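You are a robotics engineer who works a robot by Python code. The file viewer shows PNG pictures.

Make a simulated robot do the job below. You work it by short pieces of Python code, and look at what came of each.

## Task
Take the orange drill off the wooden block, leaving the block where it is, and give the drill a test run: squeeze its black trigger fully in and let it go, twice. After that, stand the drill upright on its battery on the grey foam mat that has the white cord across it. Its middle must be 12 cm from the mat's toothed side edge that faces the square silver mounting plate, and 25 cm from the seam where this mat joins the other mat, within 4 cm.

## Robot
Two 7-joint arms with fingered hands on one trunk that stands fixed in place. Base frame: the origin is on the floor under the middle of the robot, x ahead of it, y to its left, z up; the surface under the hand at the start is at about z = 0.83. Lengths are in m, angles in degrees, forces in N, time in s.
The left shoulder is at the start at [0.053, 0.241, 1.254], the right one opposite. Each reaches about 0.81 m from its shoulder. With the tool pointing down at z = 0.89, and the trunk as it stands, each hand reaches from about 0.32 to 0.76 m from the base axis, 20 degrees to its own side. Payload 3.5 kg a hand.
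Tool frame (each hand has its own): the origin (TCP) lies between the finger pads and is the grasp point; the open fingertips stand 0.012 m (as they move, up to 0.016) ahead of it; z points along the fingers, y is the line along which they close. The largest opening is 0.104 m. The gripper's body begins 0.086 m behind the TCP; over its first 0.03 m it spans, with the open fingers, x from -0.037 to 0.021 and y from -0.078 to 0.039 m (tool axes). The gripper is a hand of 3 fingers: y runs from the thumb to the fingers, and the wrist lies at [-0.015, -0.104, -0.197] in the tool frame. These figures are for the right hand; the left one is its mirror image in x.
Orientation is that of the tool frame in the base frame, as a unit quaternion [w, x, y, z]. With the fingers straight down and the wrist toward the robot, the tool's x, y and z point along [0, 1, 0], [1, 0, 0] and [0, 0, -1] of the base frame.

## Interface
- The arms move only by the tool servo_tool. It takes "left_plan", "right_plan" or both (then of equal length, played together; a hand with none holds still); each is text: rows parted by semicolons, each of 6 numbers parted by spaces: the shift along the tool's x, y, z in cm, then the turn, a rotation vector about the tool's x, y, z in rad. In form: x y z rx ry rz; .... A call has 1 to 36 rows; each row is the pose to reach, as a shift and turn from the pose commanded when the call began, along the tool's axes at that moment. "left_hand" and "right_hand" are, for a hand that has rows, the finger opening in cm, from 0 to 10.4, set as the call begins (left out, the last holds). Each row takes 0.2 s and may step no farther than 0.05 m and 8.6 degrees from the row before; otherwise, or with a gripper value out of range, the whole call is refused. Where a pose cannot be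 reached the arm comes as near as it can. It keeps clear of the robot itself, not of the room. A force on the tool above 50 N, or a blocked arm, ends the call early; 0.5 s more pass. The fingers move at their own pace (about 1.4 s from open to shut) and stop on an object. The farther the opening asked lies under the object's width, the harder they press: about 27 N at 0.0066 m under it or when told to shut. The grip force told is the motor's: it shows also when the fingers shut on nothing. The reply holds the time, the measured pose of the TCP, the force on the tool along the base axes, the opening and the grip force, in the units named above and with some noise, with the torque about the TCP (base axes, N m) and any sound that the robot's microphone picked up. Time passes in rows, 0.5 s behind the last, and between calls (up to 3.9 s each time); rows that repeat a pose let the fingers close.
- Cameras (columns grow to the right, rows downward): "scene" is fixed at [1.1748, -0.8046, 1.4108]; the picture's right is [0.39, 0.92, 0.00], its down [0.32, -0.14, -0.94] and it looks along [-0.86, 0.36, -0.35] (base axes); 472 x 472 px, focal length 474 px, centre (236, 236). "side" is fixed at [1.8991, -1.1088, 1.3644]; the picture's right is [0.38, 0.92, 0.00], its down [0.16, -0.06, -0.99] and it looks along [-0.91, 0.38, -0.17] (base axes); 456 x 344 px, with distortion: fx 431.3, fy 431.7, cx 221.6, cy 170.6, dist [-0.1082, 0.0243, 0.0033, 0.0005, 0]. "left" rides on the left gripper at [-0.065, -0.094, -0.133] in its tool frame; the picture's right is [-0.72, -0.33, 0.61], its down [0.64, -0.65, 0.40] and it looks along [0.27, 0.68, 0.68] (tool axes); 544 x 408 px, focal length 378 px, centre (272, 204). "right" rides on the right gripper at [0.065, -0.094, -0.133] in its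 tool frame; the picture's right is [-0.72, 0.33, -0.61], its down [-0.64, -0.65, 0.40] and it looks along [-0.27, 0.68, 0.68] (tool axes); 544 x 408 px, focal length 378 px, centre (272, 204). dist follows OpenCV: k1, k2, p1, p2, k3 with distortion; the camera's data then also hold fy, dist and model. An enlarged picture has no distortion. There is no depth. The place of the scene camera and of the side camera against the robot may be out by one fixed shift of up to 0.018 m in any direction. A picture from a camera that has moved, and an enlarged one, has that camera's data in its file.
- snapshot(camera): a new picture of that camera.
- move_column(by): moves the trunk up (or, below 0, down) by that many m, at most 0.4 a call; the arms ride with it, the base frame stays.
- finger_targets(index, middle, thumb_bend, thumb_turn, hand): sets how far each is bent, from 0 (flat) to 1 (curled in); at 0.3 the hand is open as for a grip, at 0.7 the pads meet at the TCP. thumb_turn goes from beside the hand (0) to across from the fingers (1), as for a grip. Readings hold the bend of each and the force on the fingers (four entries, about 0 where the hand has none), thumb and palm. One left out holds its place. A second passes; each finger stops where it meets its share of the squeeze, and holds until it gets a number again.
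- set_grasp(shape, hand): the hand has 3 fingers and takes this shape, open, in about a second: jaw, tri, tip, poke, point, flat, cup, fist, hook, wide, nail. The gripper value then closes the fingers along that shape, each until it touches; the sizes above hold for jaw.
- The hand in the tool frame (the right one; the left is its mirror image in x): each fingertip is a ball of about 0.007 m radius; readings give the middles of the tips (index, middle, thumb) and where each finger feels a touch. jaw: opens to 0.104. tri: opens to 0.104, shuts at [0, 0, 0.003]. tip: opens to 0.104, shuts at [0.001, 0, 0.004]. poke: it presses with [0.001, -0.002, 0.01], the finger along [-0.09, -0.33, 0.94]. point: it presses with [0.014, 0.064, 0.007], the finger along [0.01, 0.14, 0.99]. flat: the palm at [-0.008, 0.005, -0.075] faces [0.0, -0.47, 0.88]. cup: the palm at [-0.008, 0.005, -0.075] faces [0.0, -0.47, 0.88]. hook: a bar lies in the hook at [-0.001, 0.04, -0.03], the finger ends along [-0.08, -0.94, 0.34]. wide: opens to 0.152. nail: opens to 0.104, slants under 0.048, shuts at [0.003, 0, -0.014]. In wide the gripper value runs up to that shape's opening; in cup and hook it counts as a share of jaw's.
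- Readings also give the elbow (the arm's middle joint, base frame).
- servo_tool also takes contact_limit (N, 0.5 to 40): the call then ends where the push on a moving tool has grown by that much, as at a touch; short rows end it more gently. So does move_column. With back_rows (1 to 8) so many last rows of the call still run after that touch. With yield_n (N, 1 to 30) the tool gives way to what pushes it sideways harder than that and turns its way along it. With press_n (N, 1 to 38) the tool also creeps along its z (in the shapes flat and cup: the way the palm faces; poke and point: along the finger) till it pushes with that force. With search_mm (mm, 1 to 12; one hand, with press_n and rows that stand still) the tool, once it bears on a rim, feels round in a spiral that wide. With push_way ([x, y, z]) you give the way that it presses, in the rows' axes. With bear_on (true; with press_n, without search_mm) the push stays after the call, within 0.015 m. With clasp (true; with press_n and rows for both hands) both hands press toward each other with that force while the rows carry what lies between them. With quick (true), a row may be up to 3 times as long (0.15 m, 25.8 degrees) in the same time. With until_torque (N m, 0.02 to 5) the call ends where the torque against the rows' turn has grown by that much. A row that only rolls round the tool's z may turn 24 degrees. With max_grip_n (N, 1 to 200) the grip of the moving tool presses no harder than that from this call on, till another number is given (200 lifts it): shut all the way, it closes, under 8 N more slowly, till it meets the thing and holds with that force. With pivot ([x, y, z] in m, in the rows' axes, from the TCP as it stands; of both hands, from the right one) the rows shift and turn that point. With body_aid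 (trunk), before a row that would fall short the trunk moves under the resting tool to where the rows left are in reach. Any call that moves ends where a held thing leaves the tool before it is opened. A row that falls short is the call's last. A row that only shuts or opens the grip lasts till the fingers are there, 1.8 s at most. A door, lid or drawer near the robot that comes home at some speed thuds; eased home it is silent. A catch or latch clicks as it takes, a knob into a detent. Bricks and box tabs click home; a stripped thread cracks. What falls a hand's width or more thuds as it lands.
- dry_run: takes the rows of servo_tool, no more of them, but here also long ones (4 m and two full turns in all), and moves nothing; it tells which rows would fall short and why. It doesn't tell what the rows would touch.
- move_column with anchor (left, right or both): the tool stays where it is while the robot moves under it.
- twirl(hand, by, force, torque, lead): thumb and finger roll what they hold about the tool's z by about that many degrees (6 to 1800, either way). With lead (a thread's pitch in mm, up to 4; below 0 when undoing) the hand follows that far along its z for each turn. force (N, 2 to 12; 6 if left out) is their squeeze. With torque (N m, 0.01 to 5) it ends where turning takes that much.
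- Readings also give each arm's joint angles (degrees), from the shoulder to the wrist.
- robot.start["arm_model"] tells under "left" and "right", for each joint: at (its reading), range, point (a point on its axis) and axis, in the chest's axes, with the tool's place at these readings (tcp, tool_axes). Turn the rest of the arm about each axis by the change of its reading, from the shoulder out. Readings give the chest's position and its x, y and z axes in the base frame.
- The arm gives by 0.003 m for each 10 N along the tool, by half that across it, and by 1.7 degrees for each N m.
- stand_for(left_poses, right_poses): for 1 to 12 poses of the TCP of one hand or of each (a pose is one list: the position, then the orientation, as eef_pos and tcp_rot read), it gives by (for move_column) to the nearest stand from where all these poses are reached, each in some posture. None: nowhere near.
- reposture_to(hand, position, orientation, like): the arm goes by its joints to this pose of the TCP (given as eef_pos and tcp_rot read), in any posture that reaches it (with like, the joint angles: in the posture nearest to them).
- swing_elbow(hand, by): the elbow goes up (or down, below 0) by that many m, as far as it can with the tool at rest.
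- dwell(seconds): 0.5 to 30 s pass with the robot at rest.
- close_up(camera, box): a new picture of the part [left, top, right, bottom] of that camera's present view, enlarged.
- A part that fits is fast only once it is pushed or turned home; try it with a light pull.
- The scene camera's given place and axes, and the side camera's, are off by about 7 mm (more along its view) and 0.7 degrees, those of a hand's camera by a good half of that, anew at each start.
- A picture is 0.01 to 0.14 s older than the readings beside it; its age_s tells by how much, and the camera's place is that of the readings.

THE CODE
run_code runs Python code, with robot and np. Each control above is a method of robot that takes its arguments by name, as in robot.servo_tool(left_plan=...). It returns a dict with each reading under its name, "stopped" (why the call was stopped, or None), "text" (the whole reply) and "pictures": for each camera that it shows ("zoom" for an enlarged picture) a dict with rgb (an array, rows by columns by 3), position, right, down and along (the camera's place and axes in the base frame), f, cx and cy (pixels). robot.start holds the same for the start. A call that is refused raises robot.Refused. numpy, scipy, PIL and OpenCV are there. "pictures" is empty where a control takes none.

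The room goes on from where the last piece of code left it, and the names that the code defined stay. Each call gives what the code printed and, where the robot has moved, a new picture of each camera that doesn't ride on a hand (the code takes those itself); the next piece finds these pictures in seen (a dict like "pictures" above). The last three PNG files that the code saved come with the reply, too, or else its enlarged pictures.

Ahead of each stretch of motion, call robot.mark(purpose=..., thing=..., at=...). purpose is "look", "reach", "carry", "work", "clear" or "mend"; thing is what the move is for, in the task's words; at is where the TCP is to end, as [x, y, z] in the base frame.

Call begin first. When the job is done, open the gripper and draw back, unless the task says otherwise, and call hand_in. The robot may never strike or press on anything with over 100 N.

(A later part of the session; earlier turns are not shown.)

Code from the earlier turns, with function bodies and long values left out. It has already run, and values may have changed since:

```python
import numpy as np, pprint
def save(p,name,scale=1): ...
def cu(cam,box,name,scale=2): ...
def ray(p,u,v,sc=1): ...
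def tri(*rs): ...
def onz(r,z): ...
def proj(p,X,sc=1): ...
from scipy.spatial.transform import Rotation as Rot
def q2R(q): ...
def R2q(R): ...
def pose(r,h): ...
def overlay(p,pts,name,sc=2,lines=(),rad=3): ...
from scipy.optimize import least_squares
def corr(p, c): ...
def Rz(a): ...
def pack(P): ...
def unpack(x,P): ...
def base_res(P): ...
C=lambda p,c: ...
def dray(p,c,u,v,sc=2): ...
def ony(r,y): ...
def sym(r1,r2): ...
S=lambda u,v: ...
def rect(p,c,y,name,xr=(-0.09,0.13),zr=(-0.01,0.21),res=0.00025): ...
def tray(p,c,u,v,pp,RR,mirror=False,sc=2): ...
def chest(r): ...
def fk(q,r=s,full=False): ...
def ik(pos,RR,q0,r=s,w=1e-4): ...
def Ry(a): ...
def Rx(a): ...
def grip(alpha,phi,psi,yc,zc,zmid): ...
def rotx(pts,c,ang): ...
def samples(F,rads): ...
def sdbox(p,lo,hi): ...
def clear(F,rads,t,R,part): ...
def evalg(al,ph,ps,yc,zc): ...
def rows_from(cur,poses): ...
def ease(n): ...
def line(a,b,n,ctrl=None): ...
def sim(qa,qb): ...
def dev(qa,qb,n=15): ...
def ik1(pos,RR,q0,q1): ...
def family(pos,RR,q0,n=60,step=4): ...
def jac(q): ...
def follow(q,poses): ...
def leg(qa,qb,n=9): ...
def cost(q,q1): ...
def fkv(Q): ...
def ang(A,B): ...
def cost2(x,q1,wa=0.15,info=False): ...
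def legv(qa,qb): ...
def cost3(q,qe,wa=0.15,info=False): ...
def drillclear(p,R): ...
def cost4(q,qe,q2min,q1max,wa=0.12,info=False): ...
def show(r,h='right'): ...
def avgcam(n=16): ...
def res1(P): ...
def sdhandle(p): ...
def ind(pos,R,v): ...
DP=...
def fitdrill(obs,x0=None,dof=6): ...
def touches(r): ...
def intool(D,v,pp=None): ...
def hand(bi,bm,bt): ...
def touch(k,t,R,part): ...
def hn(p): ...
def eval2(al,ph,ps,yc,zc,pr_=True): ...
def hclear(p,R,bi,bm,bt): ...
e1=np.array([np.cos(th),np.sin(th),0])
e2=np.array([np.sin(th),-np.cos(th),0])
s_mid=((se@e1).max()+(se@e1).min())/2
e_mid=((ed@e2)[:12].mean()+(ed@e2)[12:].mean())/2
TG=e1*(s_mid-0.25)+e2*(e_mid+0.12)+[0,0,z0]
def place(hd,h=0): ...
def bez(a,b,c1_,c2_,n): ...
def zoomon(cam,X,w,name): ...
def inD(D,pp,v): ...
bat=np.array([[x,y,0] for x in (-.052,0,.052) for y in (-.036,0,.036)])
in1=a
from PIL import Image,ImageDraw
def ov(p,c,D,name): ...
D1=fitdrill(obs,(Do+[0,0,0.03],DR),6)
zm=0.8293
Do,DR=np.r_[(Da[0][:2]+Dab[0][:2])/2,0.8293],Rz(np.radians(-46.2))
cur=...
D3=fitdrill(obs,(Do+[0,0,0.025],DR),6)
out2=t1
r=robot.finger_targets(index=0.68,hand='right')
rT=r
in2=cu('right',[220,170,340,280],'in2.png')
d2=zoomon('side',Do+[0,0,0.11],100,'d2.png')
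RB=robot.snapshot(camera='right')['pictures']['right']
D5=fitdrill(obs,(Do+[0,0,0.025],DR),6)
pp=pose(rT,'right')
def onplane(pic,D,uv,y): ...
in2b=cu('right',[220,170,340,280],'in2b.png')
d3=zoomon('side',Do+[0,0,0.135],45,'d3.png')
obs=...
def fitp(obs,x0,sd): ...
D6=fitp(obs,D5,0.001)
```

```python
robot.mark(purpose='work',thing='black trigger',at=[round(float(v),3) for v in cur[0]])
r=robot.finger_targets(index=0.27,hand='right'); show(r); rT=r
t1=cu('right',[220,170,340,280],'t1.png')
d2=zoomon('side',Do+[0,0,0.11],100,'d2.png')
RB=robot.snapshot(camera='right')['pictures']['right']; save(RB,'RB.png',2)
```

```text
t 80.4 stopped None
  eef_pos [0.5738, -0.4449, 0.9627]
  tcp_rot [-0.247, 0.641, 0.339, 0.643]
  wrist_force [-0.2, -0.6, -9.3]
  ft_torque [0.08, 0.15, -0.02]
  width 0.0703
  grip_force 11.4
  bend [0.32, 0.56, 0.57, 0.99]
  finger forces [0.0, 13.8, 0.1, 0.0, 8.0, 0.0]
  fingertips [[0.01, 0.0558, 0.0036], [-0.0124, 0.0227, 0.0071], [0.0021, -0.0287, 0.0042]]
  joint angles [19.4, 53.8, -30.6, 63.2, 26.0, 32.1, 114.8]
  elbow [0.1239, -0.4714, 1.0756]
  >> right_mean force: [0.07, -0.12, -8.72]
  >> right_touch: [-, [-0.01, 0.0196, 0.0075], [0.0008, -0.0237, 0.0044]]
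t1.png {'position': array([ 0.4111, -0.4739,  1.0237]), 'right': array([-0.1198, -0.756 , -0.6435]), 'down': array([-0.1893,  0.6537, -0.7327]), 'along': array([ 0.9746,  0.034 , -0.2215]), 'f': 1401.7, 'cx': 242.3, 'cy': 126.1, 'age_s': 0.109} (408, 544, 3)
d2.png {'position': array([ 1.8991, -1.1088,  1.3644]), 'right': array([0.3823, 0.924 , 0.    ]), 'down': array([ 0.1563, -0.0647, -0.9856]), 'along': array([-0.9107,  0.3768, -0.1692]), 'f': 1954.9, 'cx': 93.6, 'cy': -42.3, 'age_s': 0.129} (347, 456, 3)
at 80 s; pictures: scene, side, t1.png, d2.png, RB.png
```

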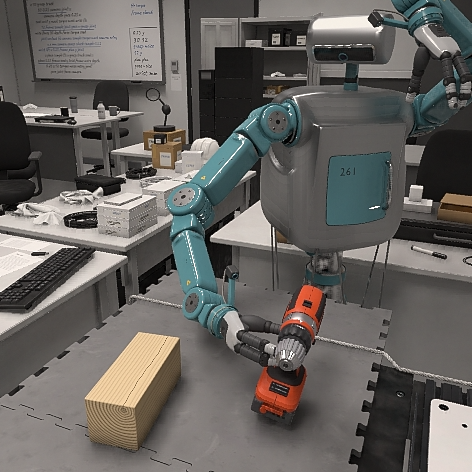

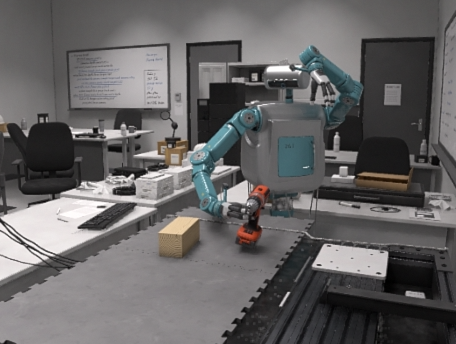

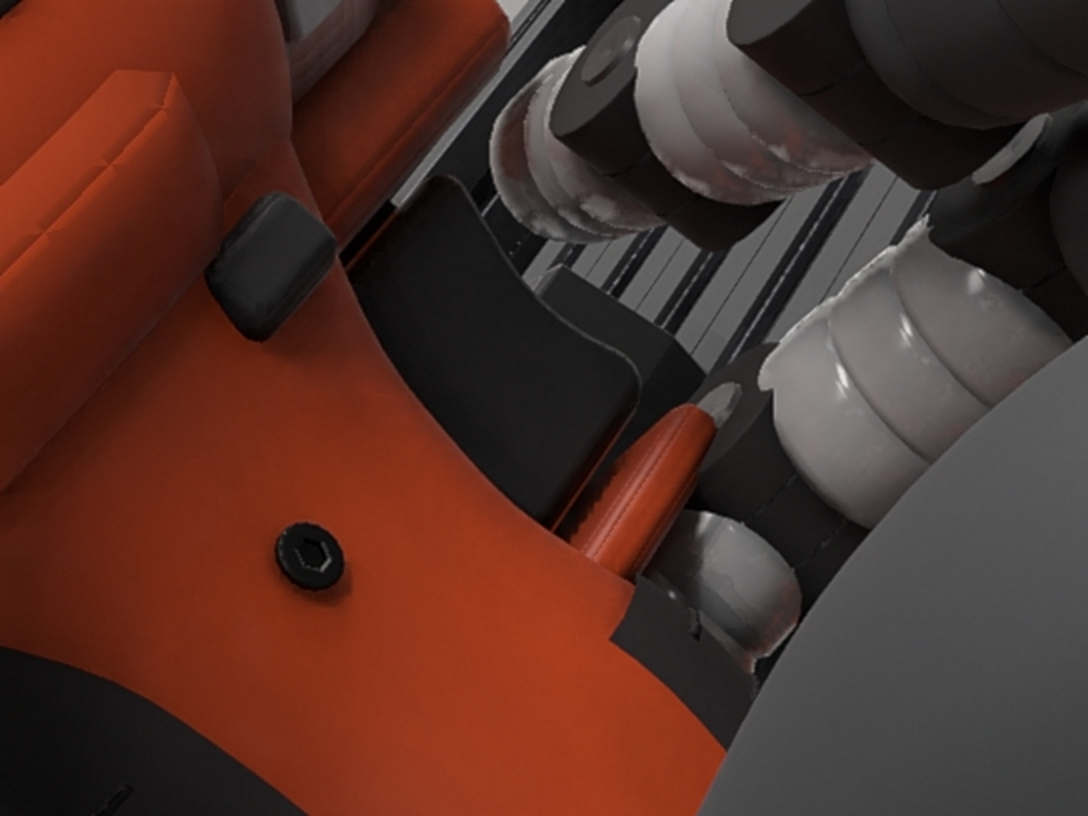

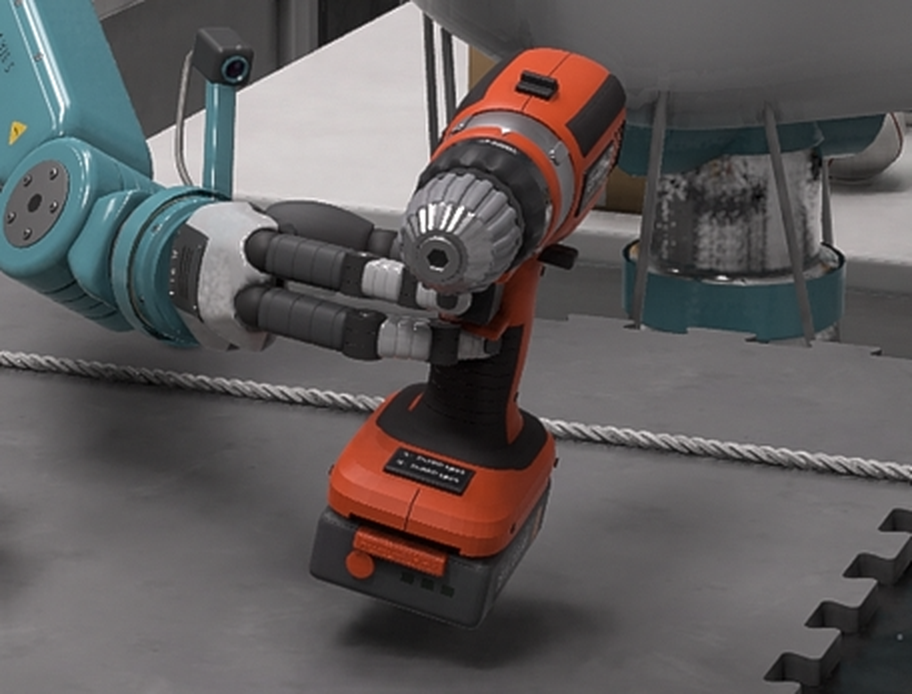

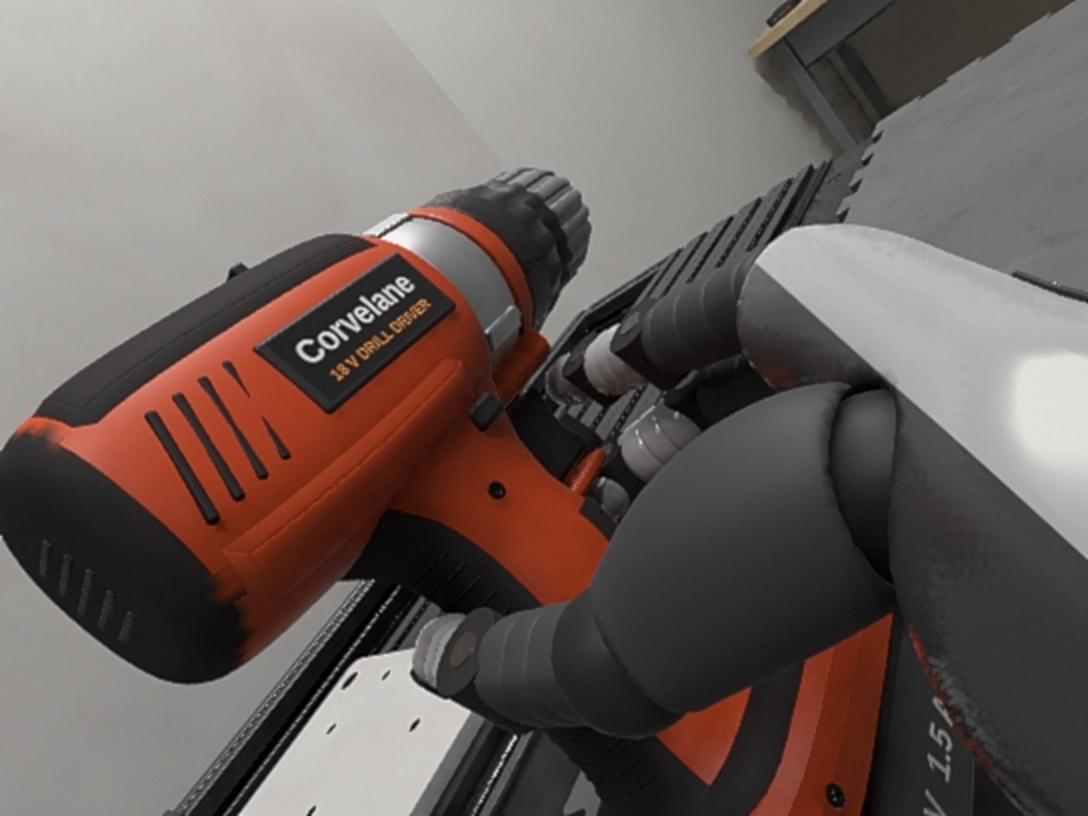

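```python
d2=zoomon('side',Do+[0,0,0.11],100,'d2.png')
RB=robot.snapshot(camera='right')['pictures']['right']; save(RB,'RB.png',2)
obs=[(d2,'side','chuck',(437,259),1.5),(d2,'side','s2',(519,397),3),(d2,'side','br',(556,462),2),(d2,'side','bfR',(331,470),3),(RB,'right','s1R',(497,490),1.5),(RB,'right','brR',(836,795),2)]
D7=fitdrill(obs,(Do+[0,0,0.025],DR),6)
pp=pose(rT,'right'); tp=inD(D7,pp,rT['right_fingertips']); print(tp.round(4))
W=D7[0]+bat@D7[1].T; print((W[:,2]-zm).round(4))
k=W[:,2].argmin();hd=Rot.from_matrix(D7[1]).as_euler('ZYX')[0]
def plan_set(dyaw):
    Ry_=Rz(np.radians(dyaw)); Rf=Rz(hd+np.radians(dyaw)); of=np.r_[TG[:2],zm]-Rf@[0.008,0,0]
    piv=of+Rf@bat[k]; Rt=Ry_@D7[1]; o_t=piv-Rt@bat[k]
    touch_=(o_t+Ry_@(cur[0]-D7[0]),Ry_@cur[1])
    m0=o_t+Rt@tp[1]; rv=Rot.from_matrix(Rf@Rt.T).as_rotvec()
    def arc(t): return touch_[0]+piv+Rot.from_rotvec(rv*t).as_matrix()@(m0-piv)-m0
    a0=(touch_[0]+[0,0,-0.001],touch_[1])
    pth=bez(cur,a0,cur[0]+0.4*np.r_[(a0[0]-cur[0])[:2],0]+[0,0,0.003],a0[0]+[0,0,0.016],9)
    for u in ease(6): pth.append((arc(u)+[0,0,-0.0015-0.0045*u**2],touch_[1]))
    return pth,(of,Rf)
for dy in (0,-8):
    pth,Dn=plan_set(dy); E=pth[-1]
    back=(E[0]-0.07*Dn[1][:,1],E[1]); upb=(E[0]-0.11*Dn[1][:,1]+[0,0,0.06],E[1])
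    print(dy,E[0],'wrist',(E[0]+E[1]@[-0.015,-0.104,-0.197]).round(3),robot.dry_run(right_plan=rows_from(cur,pth+[back,upb]))['text'][:300])
for p,_ in pth: print(((p-cur[0])*1e3).round(1))
```

```text
d2.png {'position': array([ 1.8991, -1.1088,  1.3644]), 'right': array([0.3823, 0.924 , 0.    ]), 'down': array([ 0.1563, -0.0647, -0.9856]), 'along': array([-0.9107,  0.3768, -0.1692]), 'f': 1954.9, 'cx': 93.6, 'cy': -42.3, 'age_s': 0.129} (347, 456, 3)
res [ 0.8 -0.3  0.2  0.6  0.3  2.3  0.4 -1.5  0.  -2.2  0.2  1.7] sd [0.0007 0.0006 0.0003 0.0058 0.0058 0.0059]
origin [ 0.5648 -0.4647  0.8582] ypr [-42.8    3.64 -14.76]
[[ 0.0394 -0.0057  0.1264]
 [ 0.0109  0.0027  0.0994]
 [-0.0422 -0.0024  0.1033]]
[0.0413 0.0322 0.023  0.038  0.0289 0.0197 0.0347 0.0256 0.0164]
0 [ 0.5115 -0.3802  0.9338] wrist [ 0.305 -0.462  0.917] every row is in reach
right fingertips at the last pose, as now bent (base frame): [[0.481, -0.493, 1.01], [0.46, -0.473, 0.984], [0.418, -0.439, 0.992]]
-8 [ 0.5133 -0.3777  0.9338] wrist [ 0.297 -0.43   0.917] every row is in reach
right fingertips at the last pose, as now bent (base frame): [[0.467, -0.485, 1.01], [0.449, -0.462, 0.984], [0.412, -0.423, 0.992]]
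[-2.3  5.1  0.4]
[-6.7 14.9  0.8]
[-12.8  28.3   0.7]
[-19.5  43.4  -0.5]
[-26.   57.7  -3. ]
[-30.9  68.7  -6.7]
[-33.9  75.2 -11. ]
[-35.   77.8 -14.9]
[-35.2  78.2 -17.4]
[-38.2  76.8 -18.5]
[-42.7  74.7 -19.8]
[-47.8  72.3 -21.9]
[-52.8  70.  -24.7]
[-57.1  68.  -27.7]
[-59.9  66.7 -30. ]
at 80 s; pictures: scene, side, d2.png, RB.png
```

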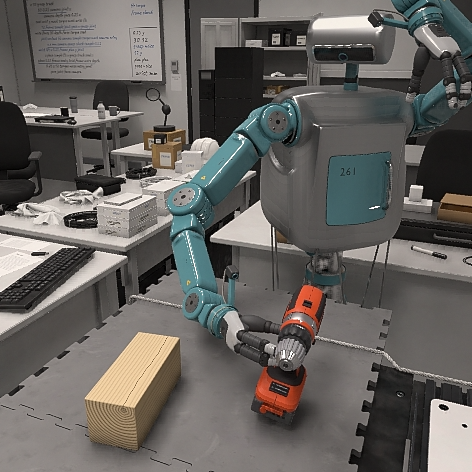

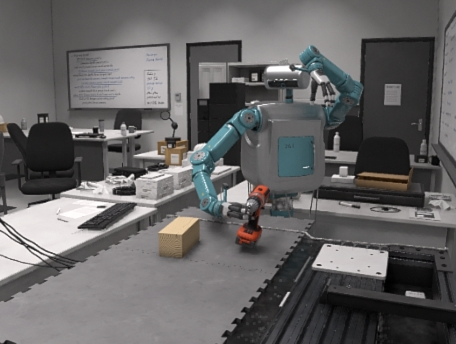

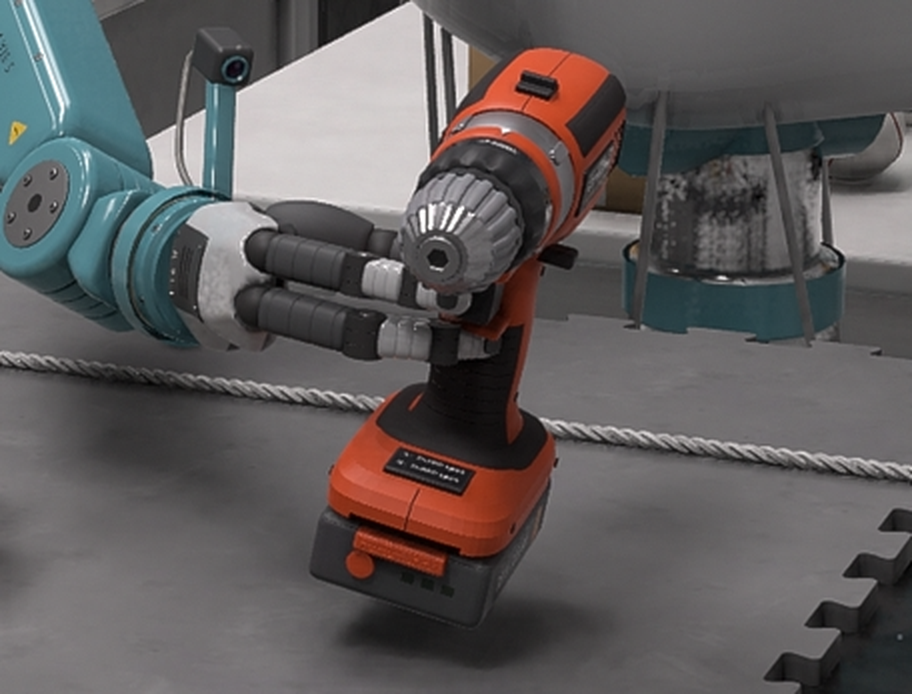

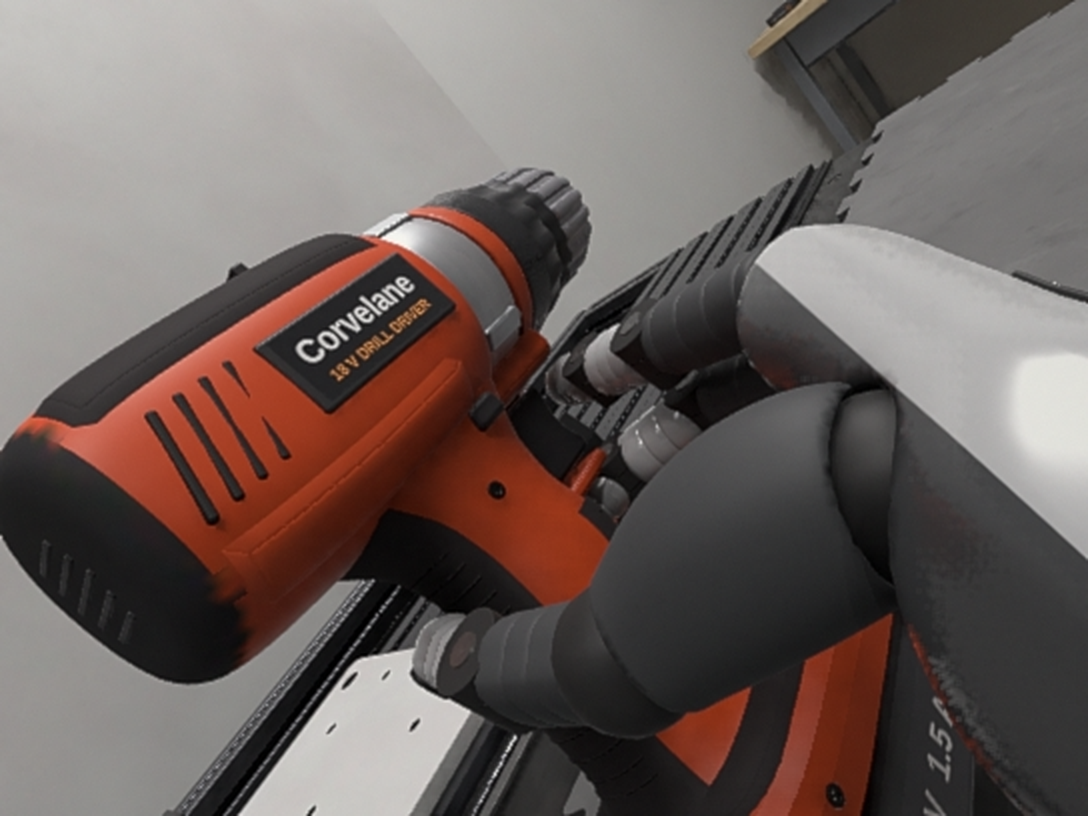

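```python
pth,Dn=plan_set(0)
pth[-2]=(pth[-2][0]+[0,0,-0.0007],pth[-2][1]); pth[-1]=(pth[-1][0]+[0,0,-0.0015],pth[-1][1])
robot.mark(purpose='carry',thing='orange drill',at=[round(float(v),3) for v in pth[-1][0]])
r=robot.servo_tool(right_plan=rows_from(cur,pth)); show(r); rT=r
if r['stopped'] is None: cur=pth[-1]
d1=zoomon('scene',Dn[0]+[0,0,0.09],150,'d1.png')
d2=zoomon('side',Dn[0]+[0,0,0.09],100,'d2.png')
RB=robot.snapshot(camera='right')['pictures']['right']; save(RB,'RB.png',2)
```

```text
t 83.8 stopped None
  eef_pos [0.5132, -0.3794, 0.9368]
  tcp_rot [-0.247, 0.637, 0.338, 0.647]
  wrist_force [3.8, 0.1, 2.2]
  ft_torque [0.09, 0.04, 0.01]
  width 0.0675
  grip_force 9.4
  bend [0.32, 0.53, 0.54, 1.0]
  finger forces [0.0, 12.0, 0.0, 0.1, 6.1, 0.0]
  fingertips [[0.0111, 0.0553, 0.0046], [-0.0109, 0.0266, 0.0076], [0.0007, -0.0272, 0.0044]]
  joint angles [-1.6, 47.4, -14.5, 81.9, 28.9, 26.4, 99.8]
  elbow [0.0566, -0.4559, 1.0454]
  >> right_touch: [-, [-0.0108, 0.0215, 0.0073], [-0.0009, -0.0209, 0.0034]]
  >> right joints allow a turn about the tool's z of: [50.0, -60.0]
d1.png {'position': array([ 1.1748, -0.8046,  1.4108]), 'right': array([0.3889, 0.9213, 0.    ]), 'down': array([ 0.3245, -0.137 , -0.9359]), 'along': array([-0.8623,  0.3639, -0.3522]), 'f': 1491.1, 'cx': 15.7, 'cy': -85.0, 'age_s': 0.11} (472, 472, 3)
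d2.png {'position': array([ 1.8991, -1.1088,  1.3644]), 'right': array([0.3823, 0.924 , 0.    ]), 'down': array([ 0.1563, -0.0647, -0.9856]), 'along': array([-0.9107,  0.3768, -0.1692]), 'f': 1953.3, 'cx': 57.2, 'cy': -42.3, 'age_s': 0.122} (347, 456, 3)
at 84 s; pictures: scene, side, d1.png, d2.png, RB.png
```

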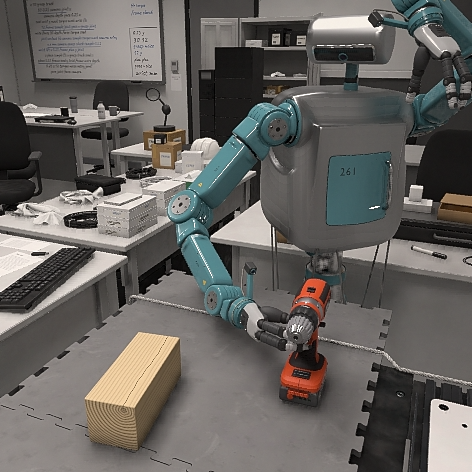

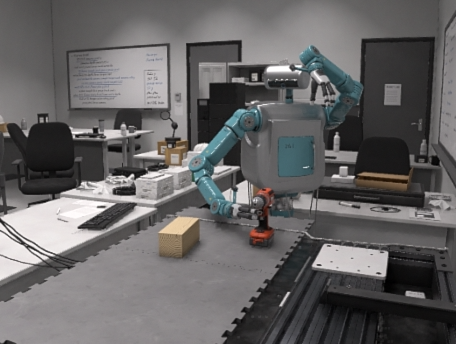

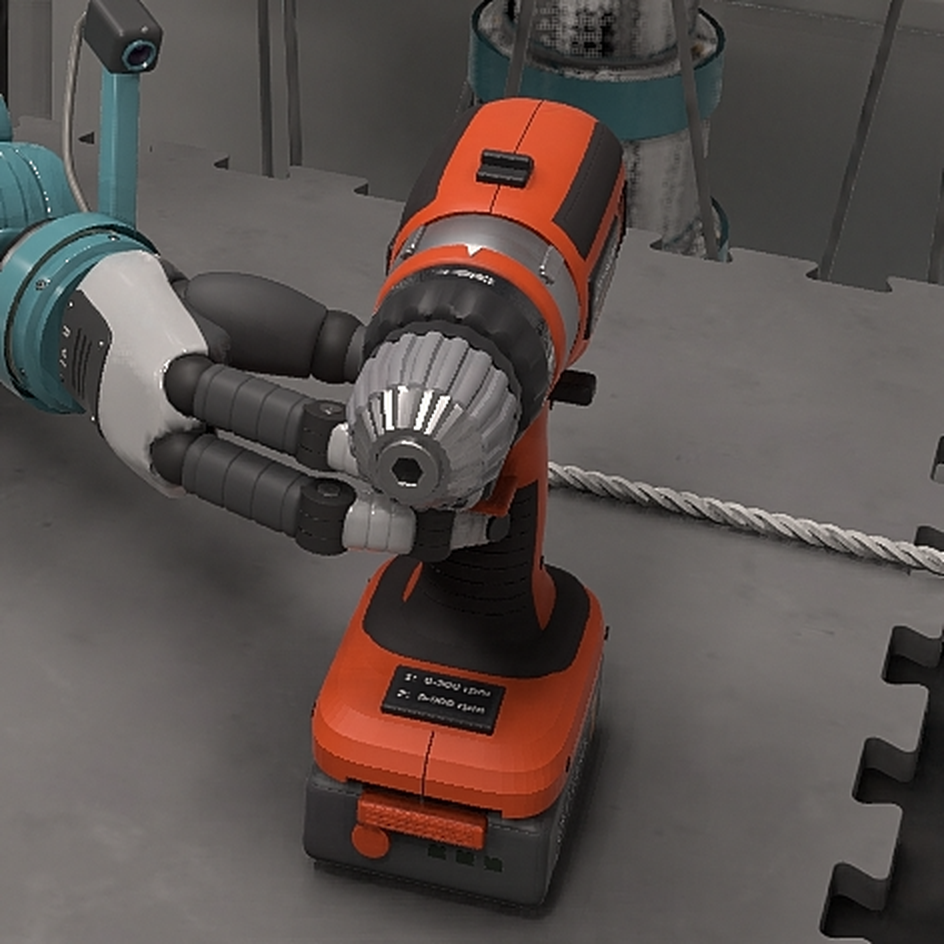

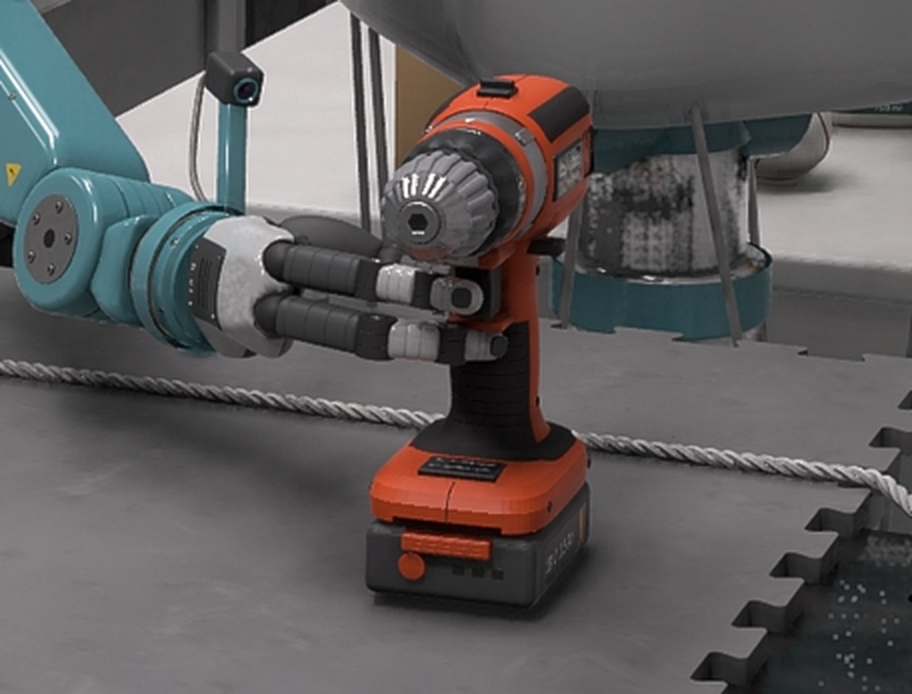

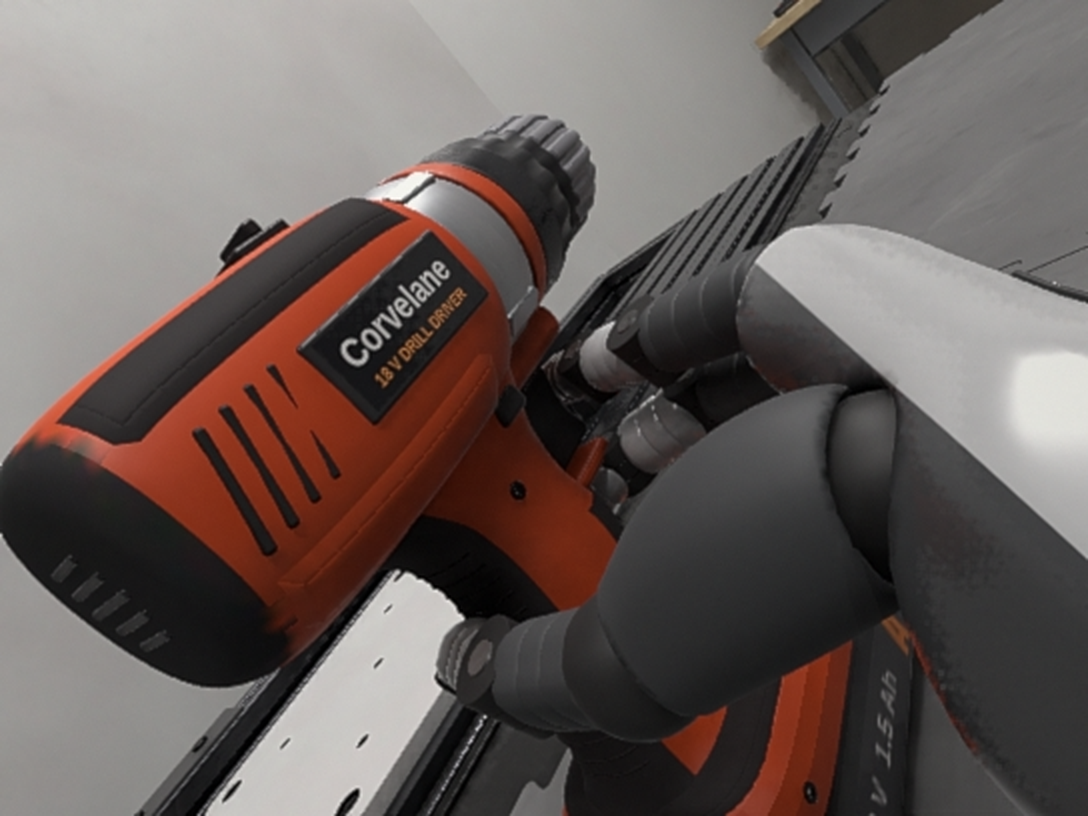

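```python
obs=[(d1,'scene','chuck',(407,471),2),(d1,'scene','br',(607,632),2),(d1,'scene','bf',(565,772),3),
(d2,'side','s1',(537,274),3),(d2,'side','s2',(537,402),3),(d2,'side','bf',(549,507),1.5),(d2,'side','br',(589,463),2),(d2,'side','chuck',(418,223),2),(RB,'right','s1R',(518,491),3),(RB,'right','brR',(811,792),3)]
D8=fitdrill(obs,Dn,6); pp=pose(rT,'right')
print(inD(D8,pp,rT['right_fingertips']).round(4)); print(((D8[0]+bat@D8[1].T)[:,2]-zm).round(4))
mid=D8[0]+D8[1]@[0.008,0,0]; print('seam',s_mid-mid[:2]@e1[:2],'edge',mid[:2]@e2[:2]-e_mid)
tilt=np.degrees(np.arccos(D8[1][2,2])); print('tilt',tilt)
if tilt<6:
    robot.mark(purpose='clear',thing='orange drill',at=[round(float(v),3) for v in cur[0]])
    r=robot.finger_targets(index=0.22,middle=0.32,thumb_bend=0.32,thumb_turn=0.96,hand='right'); show(r); rT=r
    d1=zoomon('scene',Dn[0]+[0,0,0.09],150,'d1.png')
    d2=zoomon('side',Dn[0]+[0,0,0.09],100,'d2.png')
    RB=robot.snapshot(camera='right')['pictures']['right']; save(RB,'RB.png',2)
```

```text
res [-0.2 -0.5 -1.1  0.6  0.4 -2.4  0.3 -0.5  0.5  0.2  0.6  1.5  0.   1.
 -0.   0.5  0.1 -1.3 -0.7  0.4] sd [0.0006 0.0004 0.0003 0.0039 0.0048 0.0048]
origin [ 0.5335 -0.3901  0.831 ] ypr [-41.56  -2.39   0.2 ]
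[[ 0.0363  0.0007  0.122 ]
 [ 0.0095  0.0024  0.0976]
 [-0.045  -0.001   0.1049]]
[-0.0006 -0.0004 -0.0003  0.0016  0.0017  0.0019  0.0038  0.0039  0.004 ]
seam 0.24098695848343687 edge 0.11641628899585438
tilt 2.3995071690642185
t 85.0 stopped None
  eef_pos [0.5102, -0.38, 0.9324]
  tcp_rot [-0.248, 0.641, 0.338, 0.643]
  wrist_force [0.4, 0.3, 0.0]
  ft_torque [-0.01, 0.0, 0.03]
  width 0.1127
  grip_force 0.0
  bend [0.22, 0.32, 0.32, 0.94]
  finger forces [0.0, 0.1, 0.0, 0.0, 0.1, 0.1]
  fingertips [[0.0077, 0.0694, -0.0018], [-0.0109, 0.0573, 0.004], [0.0069, -0.0577, 0.0021]]
  joint angles [-1.8, 47.6, -14.8, 81.8, 29.0, 26.2, 100.0]
  elbow [0.0566, -0.4559, 1.0454]
  >> right_mean force: [0.49, -0.44, -0.26]
d1.png {'position': array([ 1.1748, -0.8046,  1.4108]), 'right': array([0.3889, 0.9213, 0.    ]), 'down': array([ 0.3245, -0.137 , -0.9359]), 'along': array([-0.8623,  0.3639, -0.3522]), 'f': 1491.1, 'cx': 15.7, 'cy': -85.0, 'age_s': 0.13} (472, 472, 3)
d2.png {'position': array([ 1.8991, -1.1088,  1.3644]), 'right': array([0.3823, 0.924 , 0.    ]), 'down': array([ 0.1563, -0.0647, -0.9856]), 'along': array([-0.9107,  0.3768, -0.1692]), 'f': 1953.3, 'cx': 57.2, 'cy': -42.3, 'age_s': 0.11} (347, 456, 3)
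at 85 s; pictures: scene, side, d1.png, d2.png, RB.png
```

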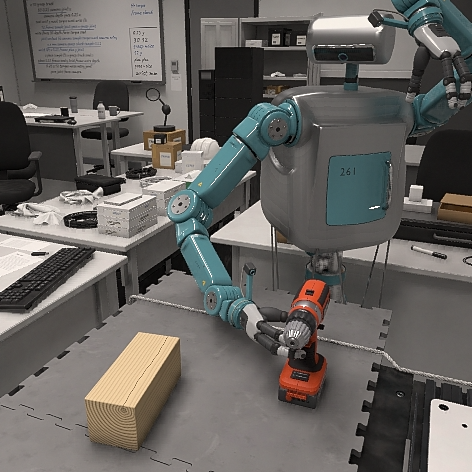

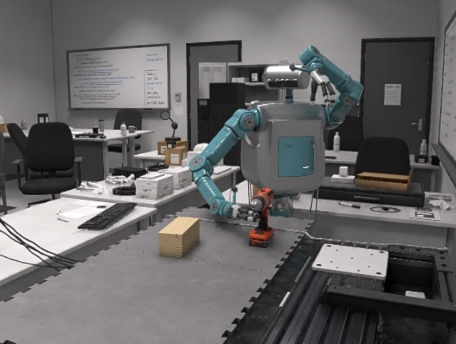

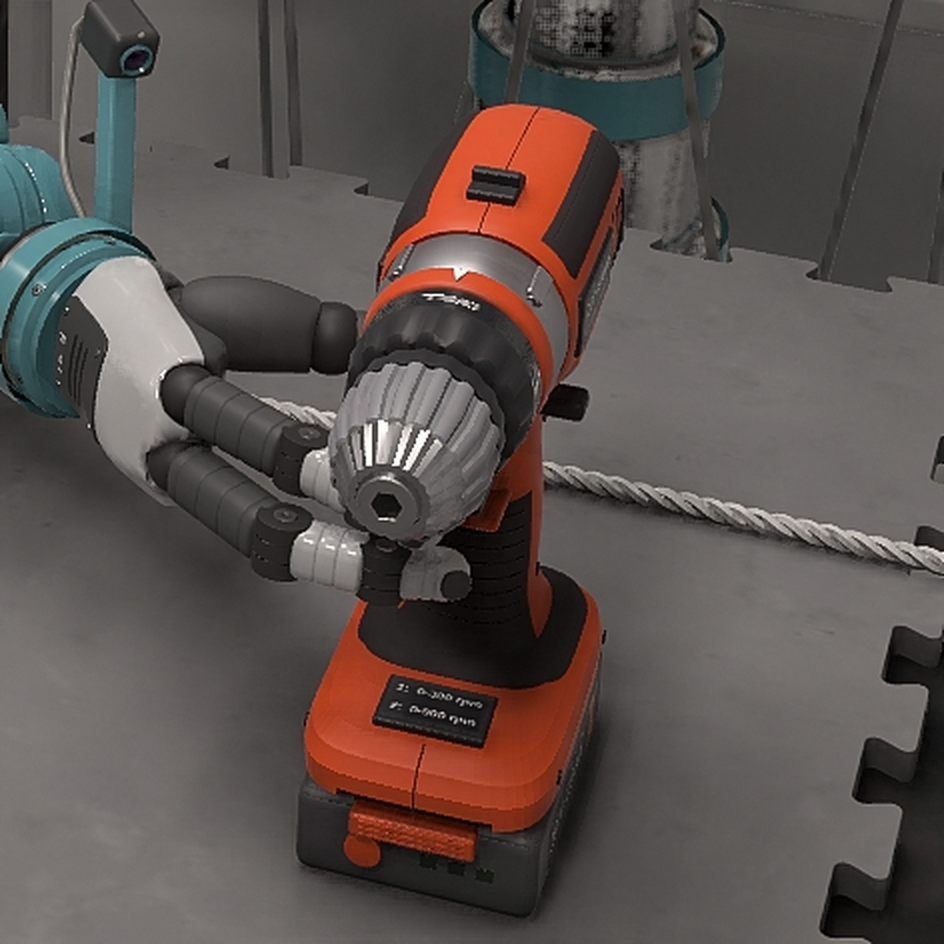

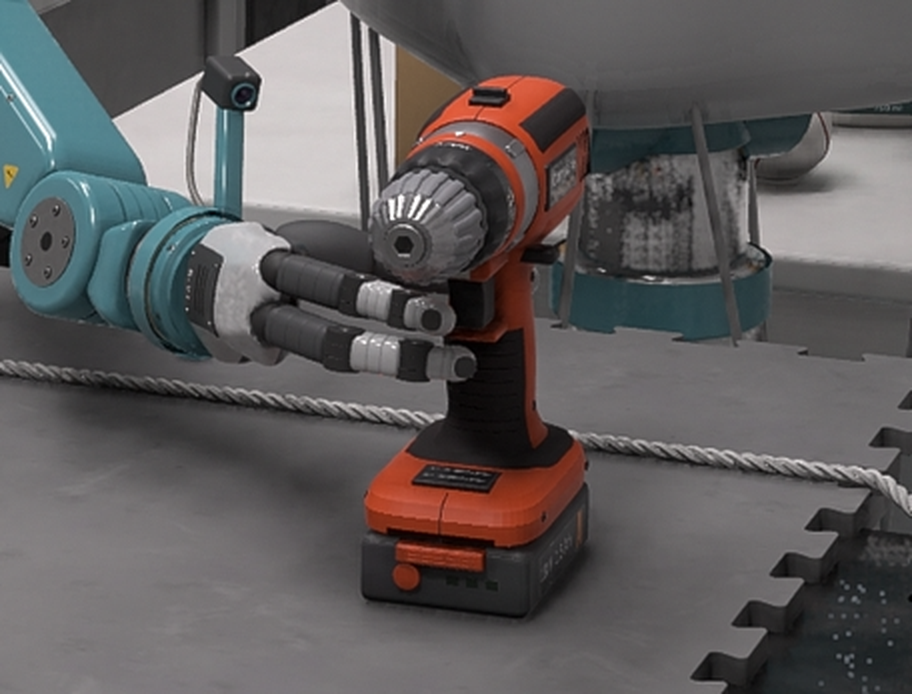

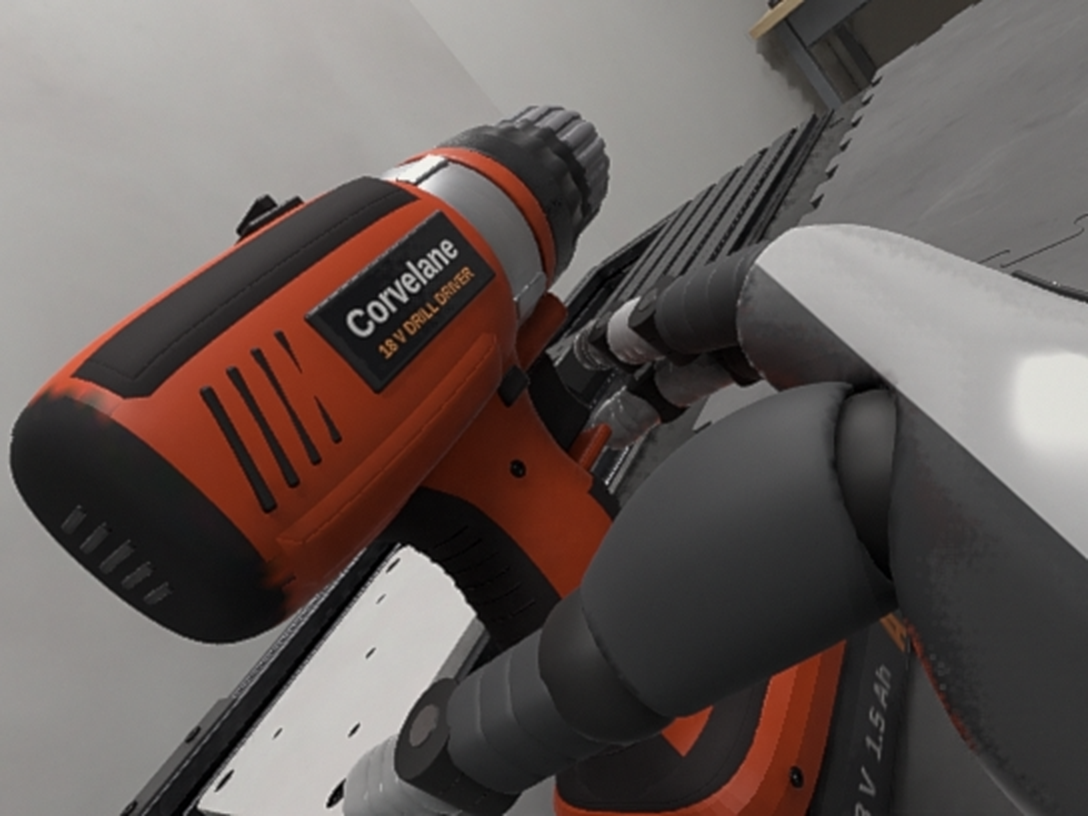

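```python
yd=Rz(np.radians(-42))[:,1]
END=(cur[0]-0.13*yd+np.array([0,0,0.075]),cur[1])
pth=bez(cur,END,cur[0]-0.07*yd,cur[0]-0.105*yd+np.array([0,0,0.01]),9)
for p,_ in pth: print(round((p-cur[0])@yd,3),round((p-cur[0])[2],3))
d=robot.dry_run(right_plan=rows_from(cur,pth))['text']; print(d[:200])
if d.startswith('every row'):
    robot.mark(purpose='clear',thing='orange drill',at=[round(float(v),3) for v in END[0]])
    r=robot.servo_tool(right_plan=rows_from(cur,pth)); show(r); rT=r
    if r['stopped'] is None: cur=END
d1=zoomon('scene',Dn[0]+[0,0,0.09],150,'d1.png')
d2=zoomon('side',Dn[0]+[0,0,0.09],100,'d2.png')
RB=robot.snapshot(camera='right')['pictures']['right']; save(RB,'RB.png',2)
```

```text
-0.011 0.0
-0.029 0.001
-0.051 0.003
-0.072 0.009
-0.091 0.019
-0.106 0.033
-0.118 0.049
-0.126 0.065
-0.13 0.075
every row is in reach
right fingertips at the last pose, as now bent (base frame): [[0.475, -0.523, 1.024], [0.471, -0.512, 1.003], [0.382, -0.437, 1.006]]
t 87.3 stopped None
  eef_pos [0.4244, -0.4753, 1.0073]
  tcp_rot [-0.249, 0.642, 0.337, 0.642]
  wrist_force [0.1, -0.1, -0.5]
  ft_torque [0.01, 0.0, -0.04]
  width 0.1126
  grip_force 0.1
  bend [0.22, 0.32, 0.33, 0.94]
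  finger forces [0.0, 0.0, 0.0, 0.0, 0.0, 0.0]
  fingertips [[0.0077, 0.0694, -0.0018], [-0.0109, 0.0573, 0.004], [0.0069, -0.0577, 0.0021]]
  joint angles [-38.3, 64.9, 12.0, 91.8, 39.7, 36.6, 106.4]
  elbow [-0.0105, -0.5164, 1.1475]
  >> right joints allow a turn about the tool's z of: [30.0, -80.0]
d1.png {'position': array([ 1.1748, -0.8046,  1.4108]), 'right': array([0.3889, 0.9213, 0.    ]), 'down': array([ 0.3245, -0.137 , -0.9359]), 'along': array([-0.8623,  0.3639, -0.3522]), 'f': 1491.1, 'cx': 15.7, 'cy': -85.0, 'age_s': 0.104} (472, 472, 3)
d2.png {'position': array([ 1.8991, -1.1088,  1.3644]), 'right': array([0.3823, 0.924 , 0.    ]), 'down': array([ 0.1563, -0.0647, -0.9856]), 'along': array([-0.9107,  0.3768, -0.1692]), 'f': 1953.3, 'cx': 57.2, 'cy': -42.3, 'age_s': 0.117} (347, 456, 3)
at 87 s; pictures: scene, side, d1.png, d2.png, RB.png
```

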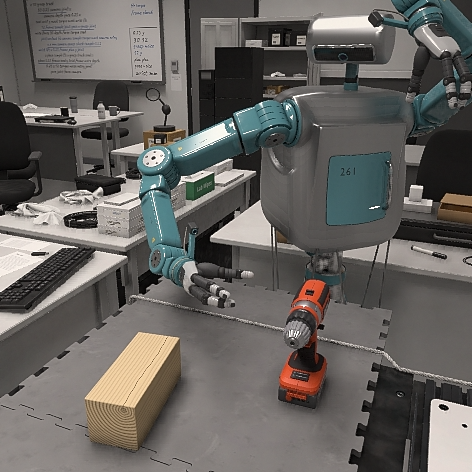

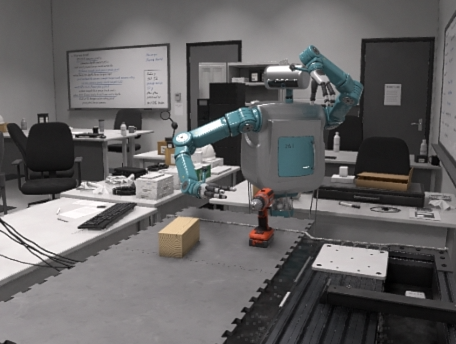

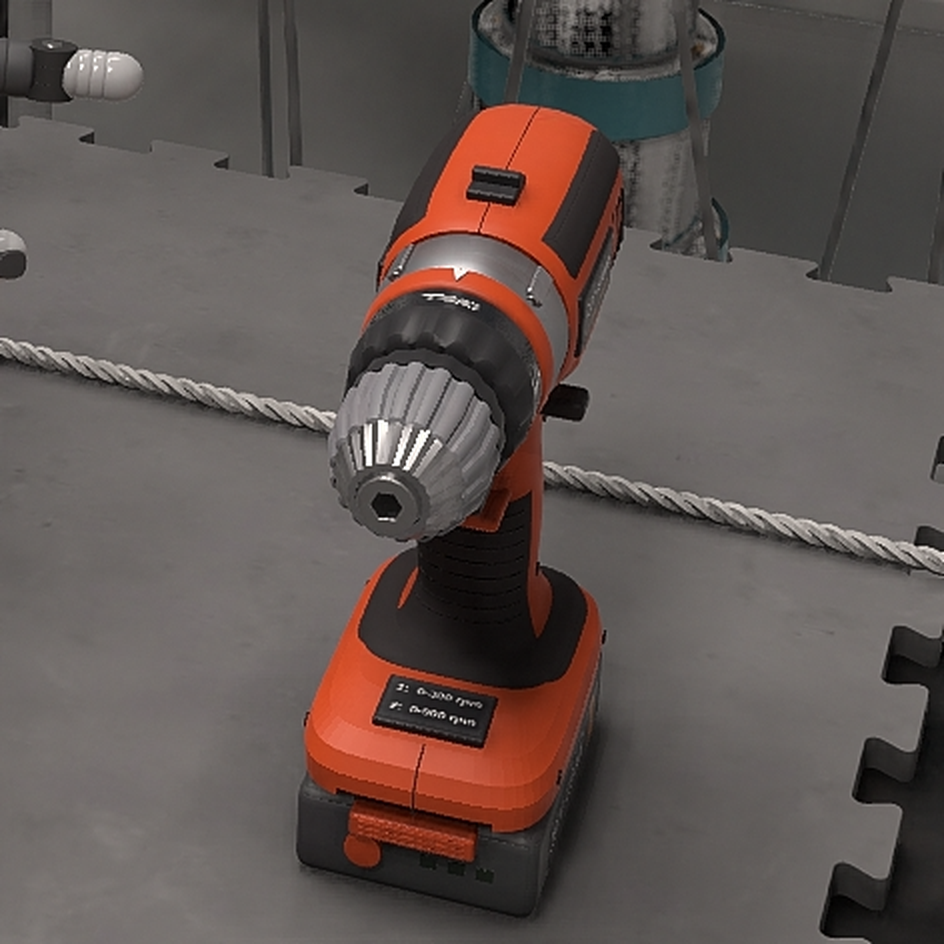

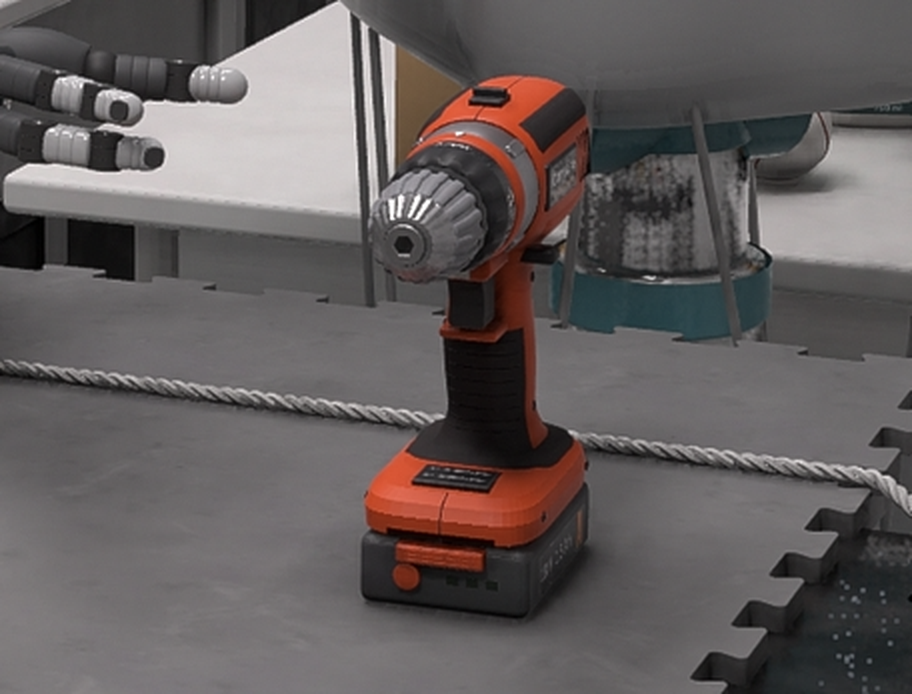

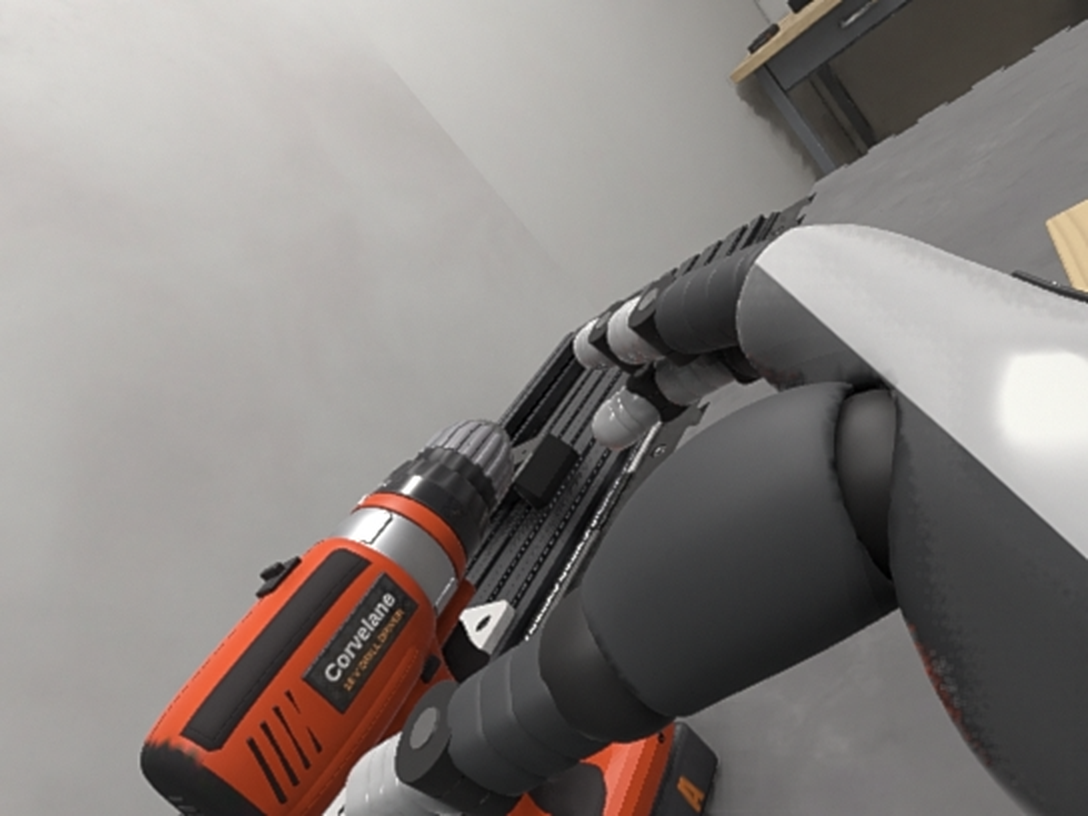

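```python
obs=[(d1,'scene','chuck',(385,505),2),(d1,'scene','br',(604,636),2),(d1,'scene','bf',(557,786),3),(d1,'scene','bfR',(307,718),3),(d1,'scene','s2',(537,568),3),
(d2,'side','s1',(533,279),3),(d2,'side','s2',(536,405),3),(d2,'side','bf',(543,517),1.5),(d2,'side','br',(587,465),2),(d2,'side','chuck',(403,243),2),(RB,'right','bfR',(661,737),3)]
DF=fitdrill(obs,Dn,6)
for nm,x in (('sole centre',0),('middle',0.008)):
    m=DF[0]+DF[1]@[x,0,0]; print(nm,m.round(4),'seam %.3f edge %.3f'%(s_mid-m[:2]@e1[:2],m[:2]@e2[:2]-e_mid))
import cv2
S_=robot.snapshot(camera='scene')['pictures']['scene']; S0=robot.start['pictures']['scene']
cam=C(S_,'scene'); E1=np.r_[e1[:2],0];E2=np.r_[e2[:2],0]
org=s_mid*E1+e_mid*E2+[0,0,0.8295]
sc=1000;W_,H_=760,720
us,vs=np.meshgrid(np.arange(W_),np.arange(H_))
a_=0.56-us/sc; b_=0.62-vs/sc
Pw=org+a_[...,None]*E2-b_[...,None]*E1
d_=Pw-cam['position']; z_=d_@cam['along']
mx=(cam['cx']+cam['f']*(d_@cam['right'])/z_-0.5).astype('float32'); my=(cam['cy']+cam['f']*(d_@cam['down'])/z_-0.5).astype('float32')
im=cv2.remap(S_['rgb'],mx,my,cv2.INTER_CUBIC)
tp_=lambda a,b:(int((0.56-a)*sc),int((0.62-b)*sc))
cv2.line(im,tp_(0,-0.1),tp_(0,0.62),(0,255,0),1);cv2.line(im,tp_(-0.2,0),tp_(0.56,0),(0,255,0),1)
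cv2.circle(im,tp_(0.12,0.25),40,(0,255,255),1)
q=[DF[0]+DF[1]@[x,y,0] for x,y in ((.053,.037),(.053,-.037),(-.053,-.037),(-.053,.037))]
cv2.polylines(im,[np.array([tp_((p-org)@E2,-(p-org)@E1) for p in q])],True,(255,255,0),1)
Image.fromarray(im).save('top.png')
Image.fromarray(np.hstack([S0['rgb'][230:472,20:472],S_['rgb'][230:472,20:472]])).resize((1808,484),Image.LANCZOS).save('cmp.png')
```

```text
res [-0.2  0.1 -0.4  0.7 -0.3 -2.7  0.5  0.4  0.3  0.2  0.5 -0.8 -0.   0.
 -0.2  0.6  0.2  0.5  0.1  0.5 -0.5 -0.7] sd [0.0008 0.0005 0.0005 0.004  0.0055 0.0059]
origin [ 0.5325 -0.3911  0.83  ] ypr [-43.28   0.32  -0.22]
sole centre [ 0.5325 -0.3911  0.83  ] seam 0.249 edge 0.118
middle [ 0.5384 -0.3966  0.83  ] seam 0.241 edge 0.118
at 87 s; pictures: top.png, cmp.png
```

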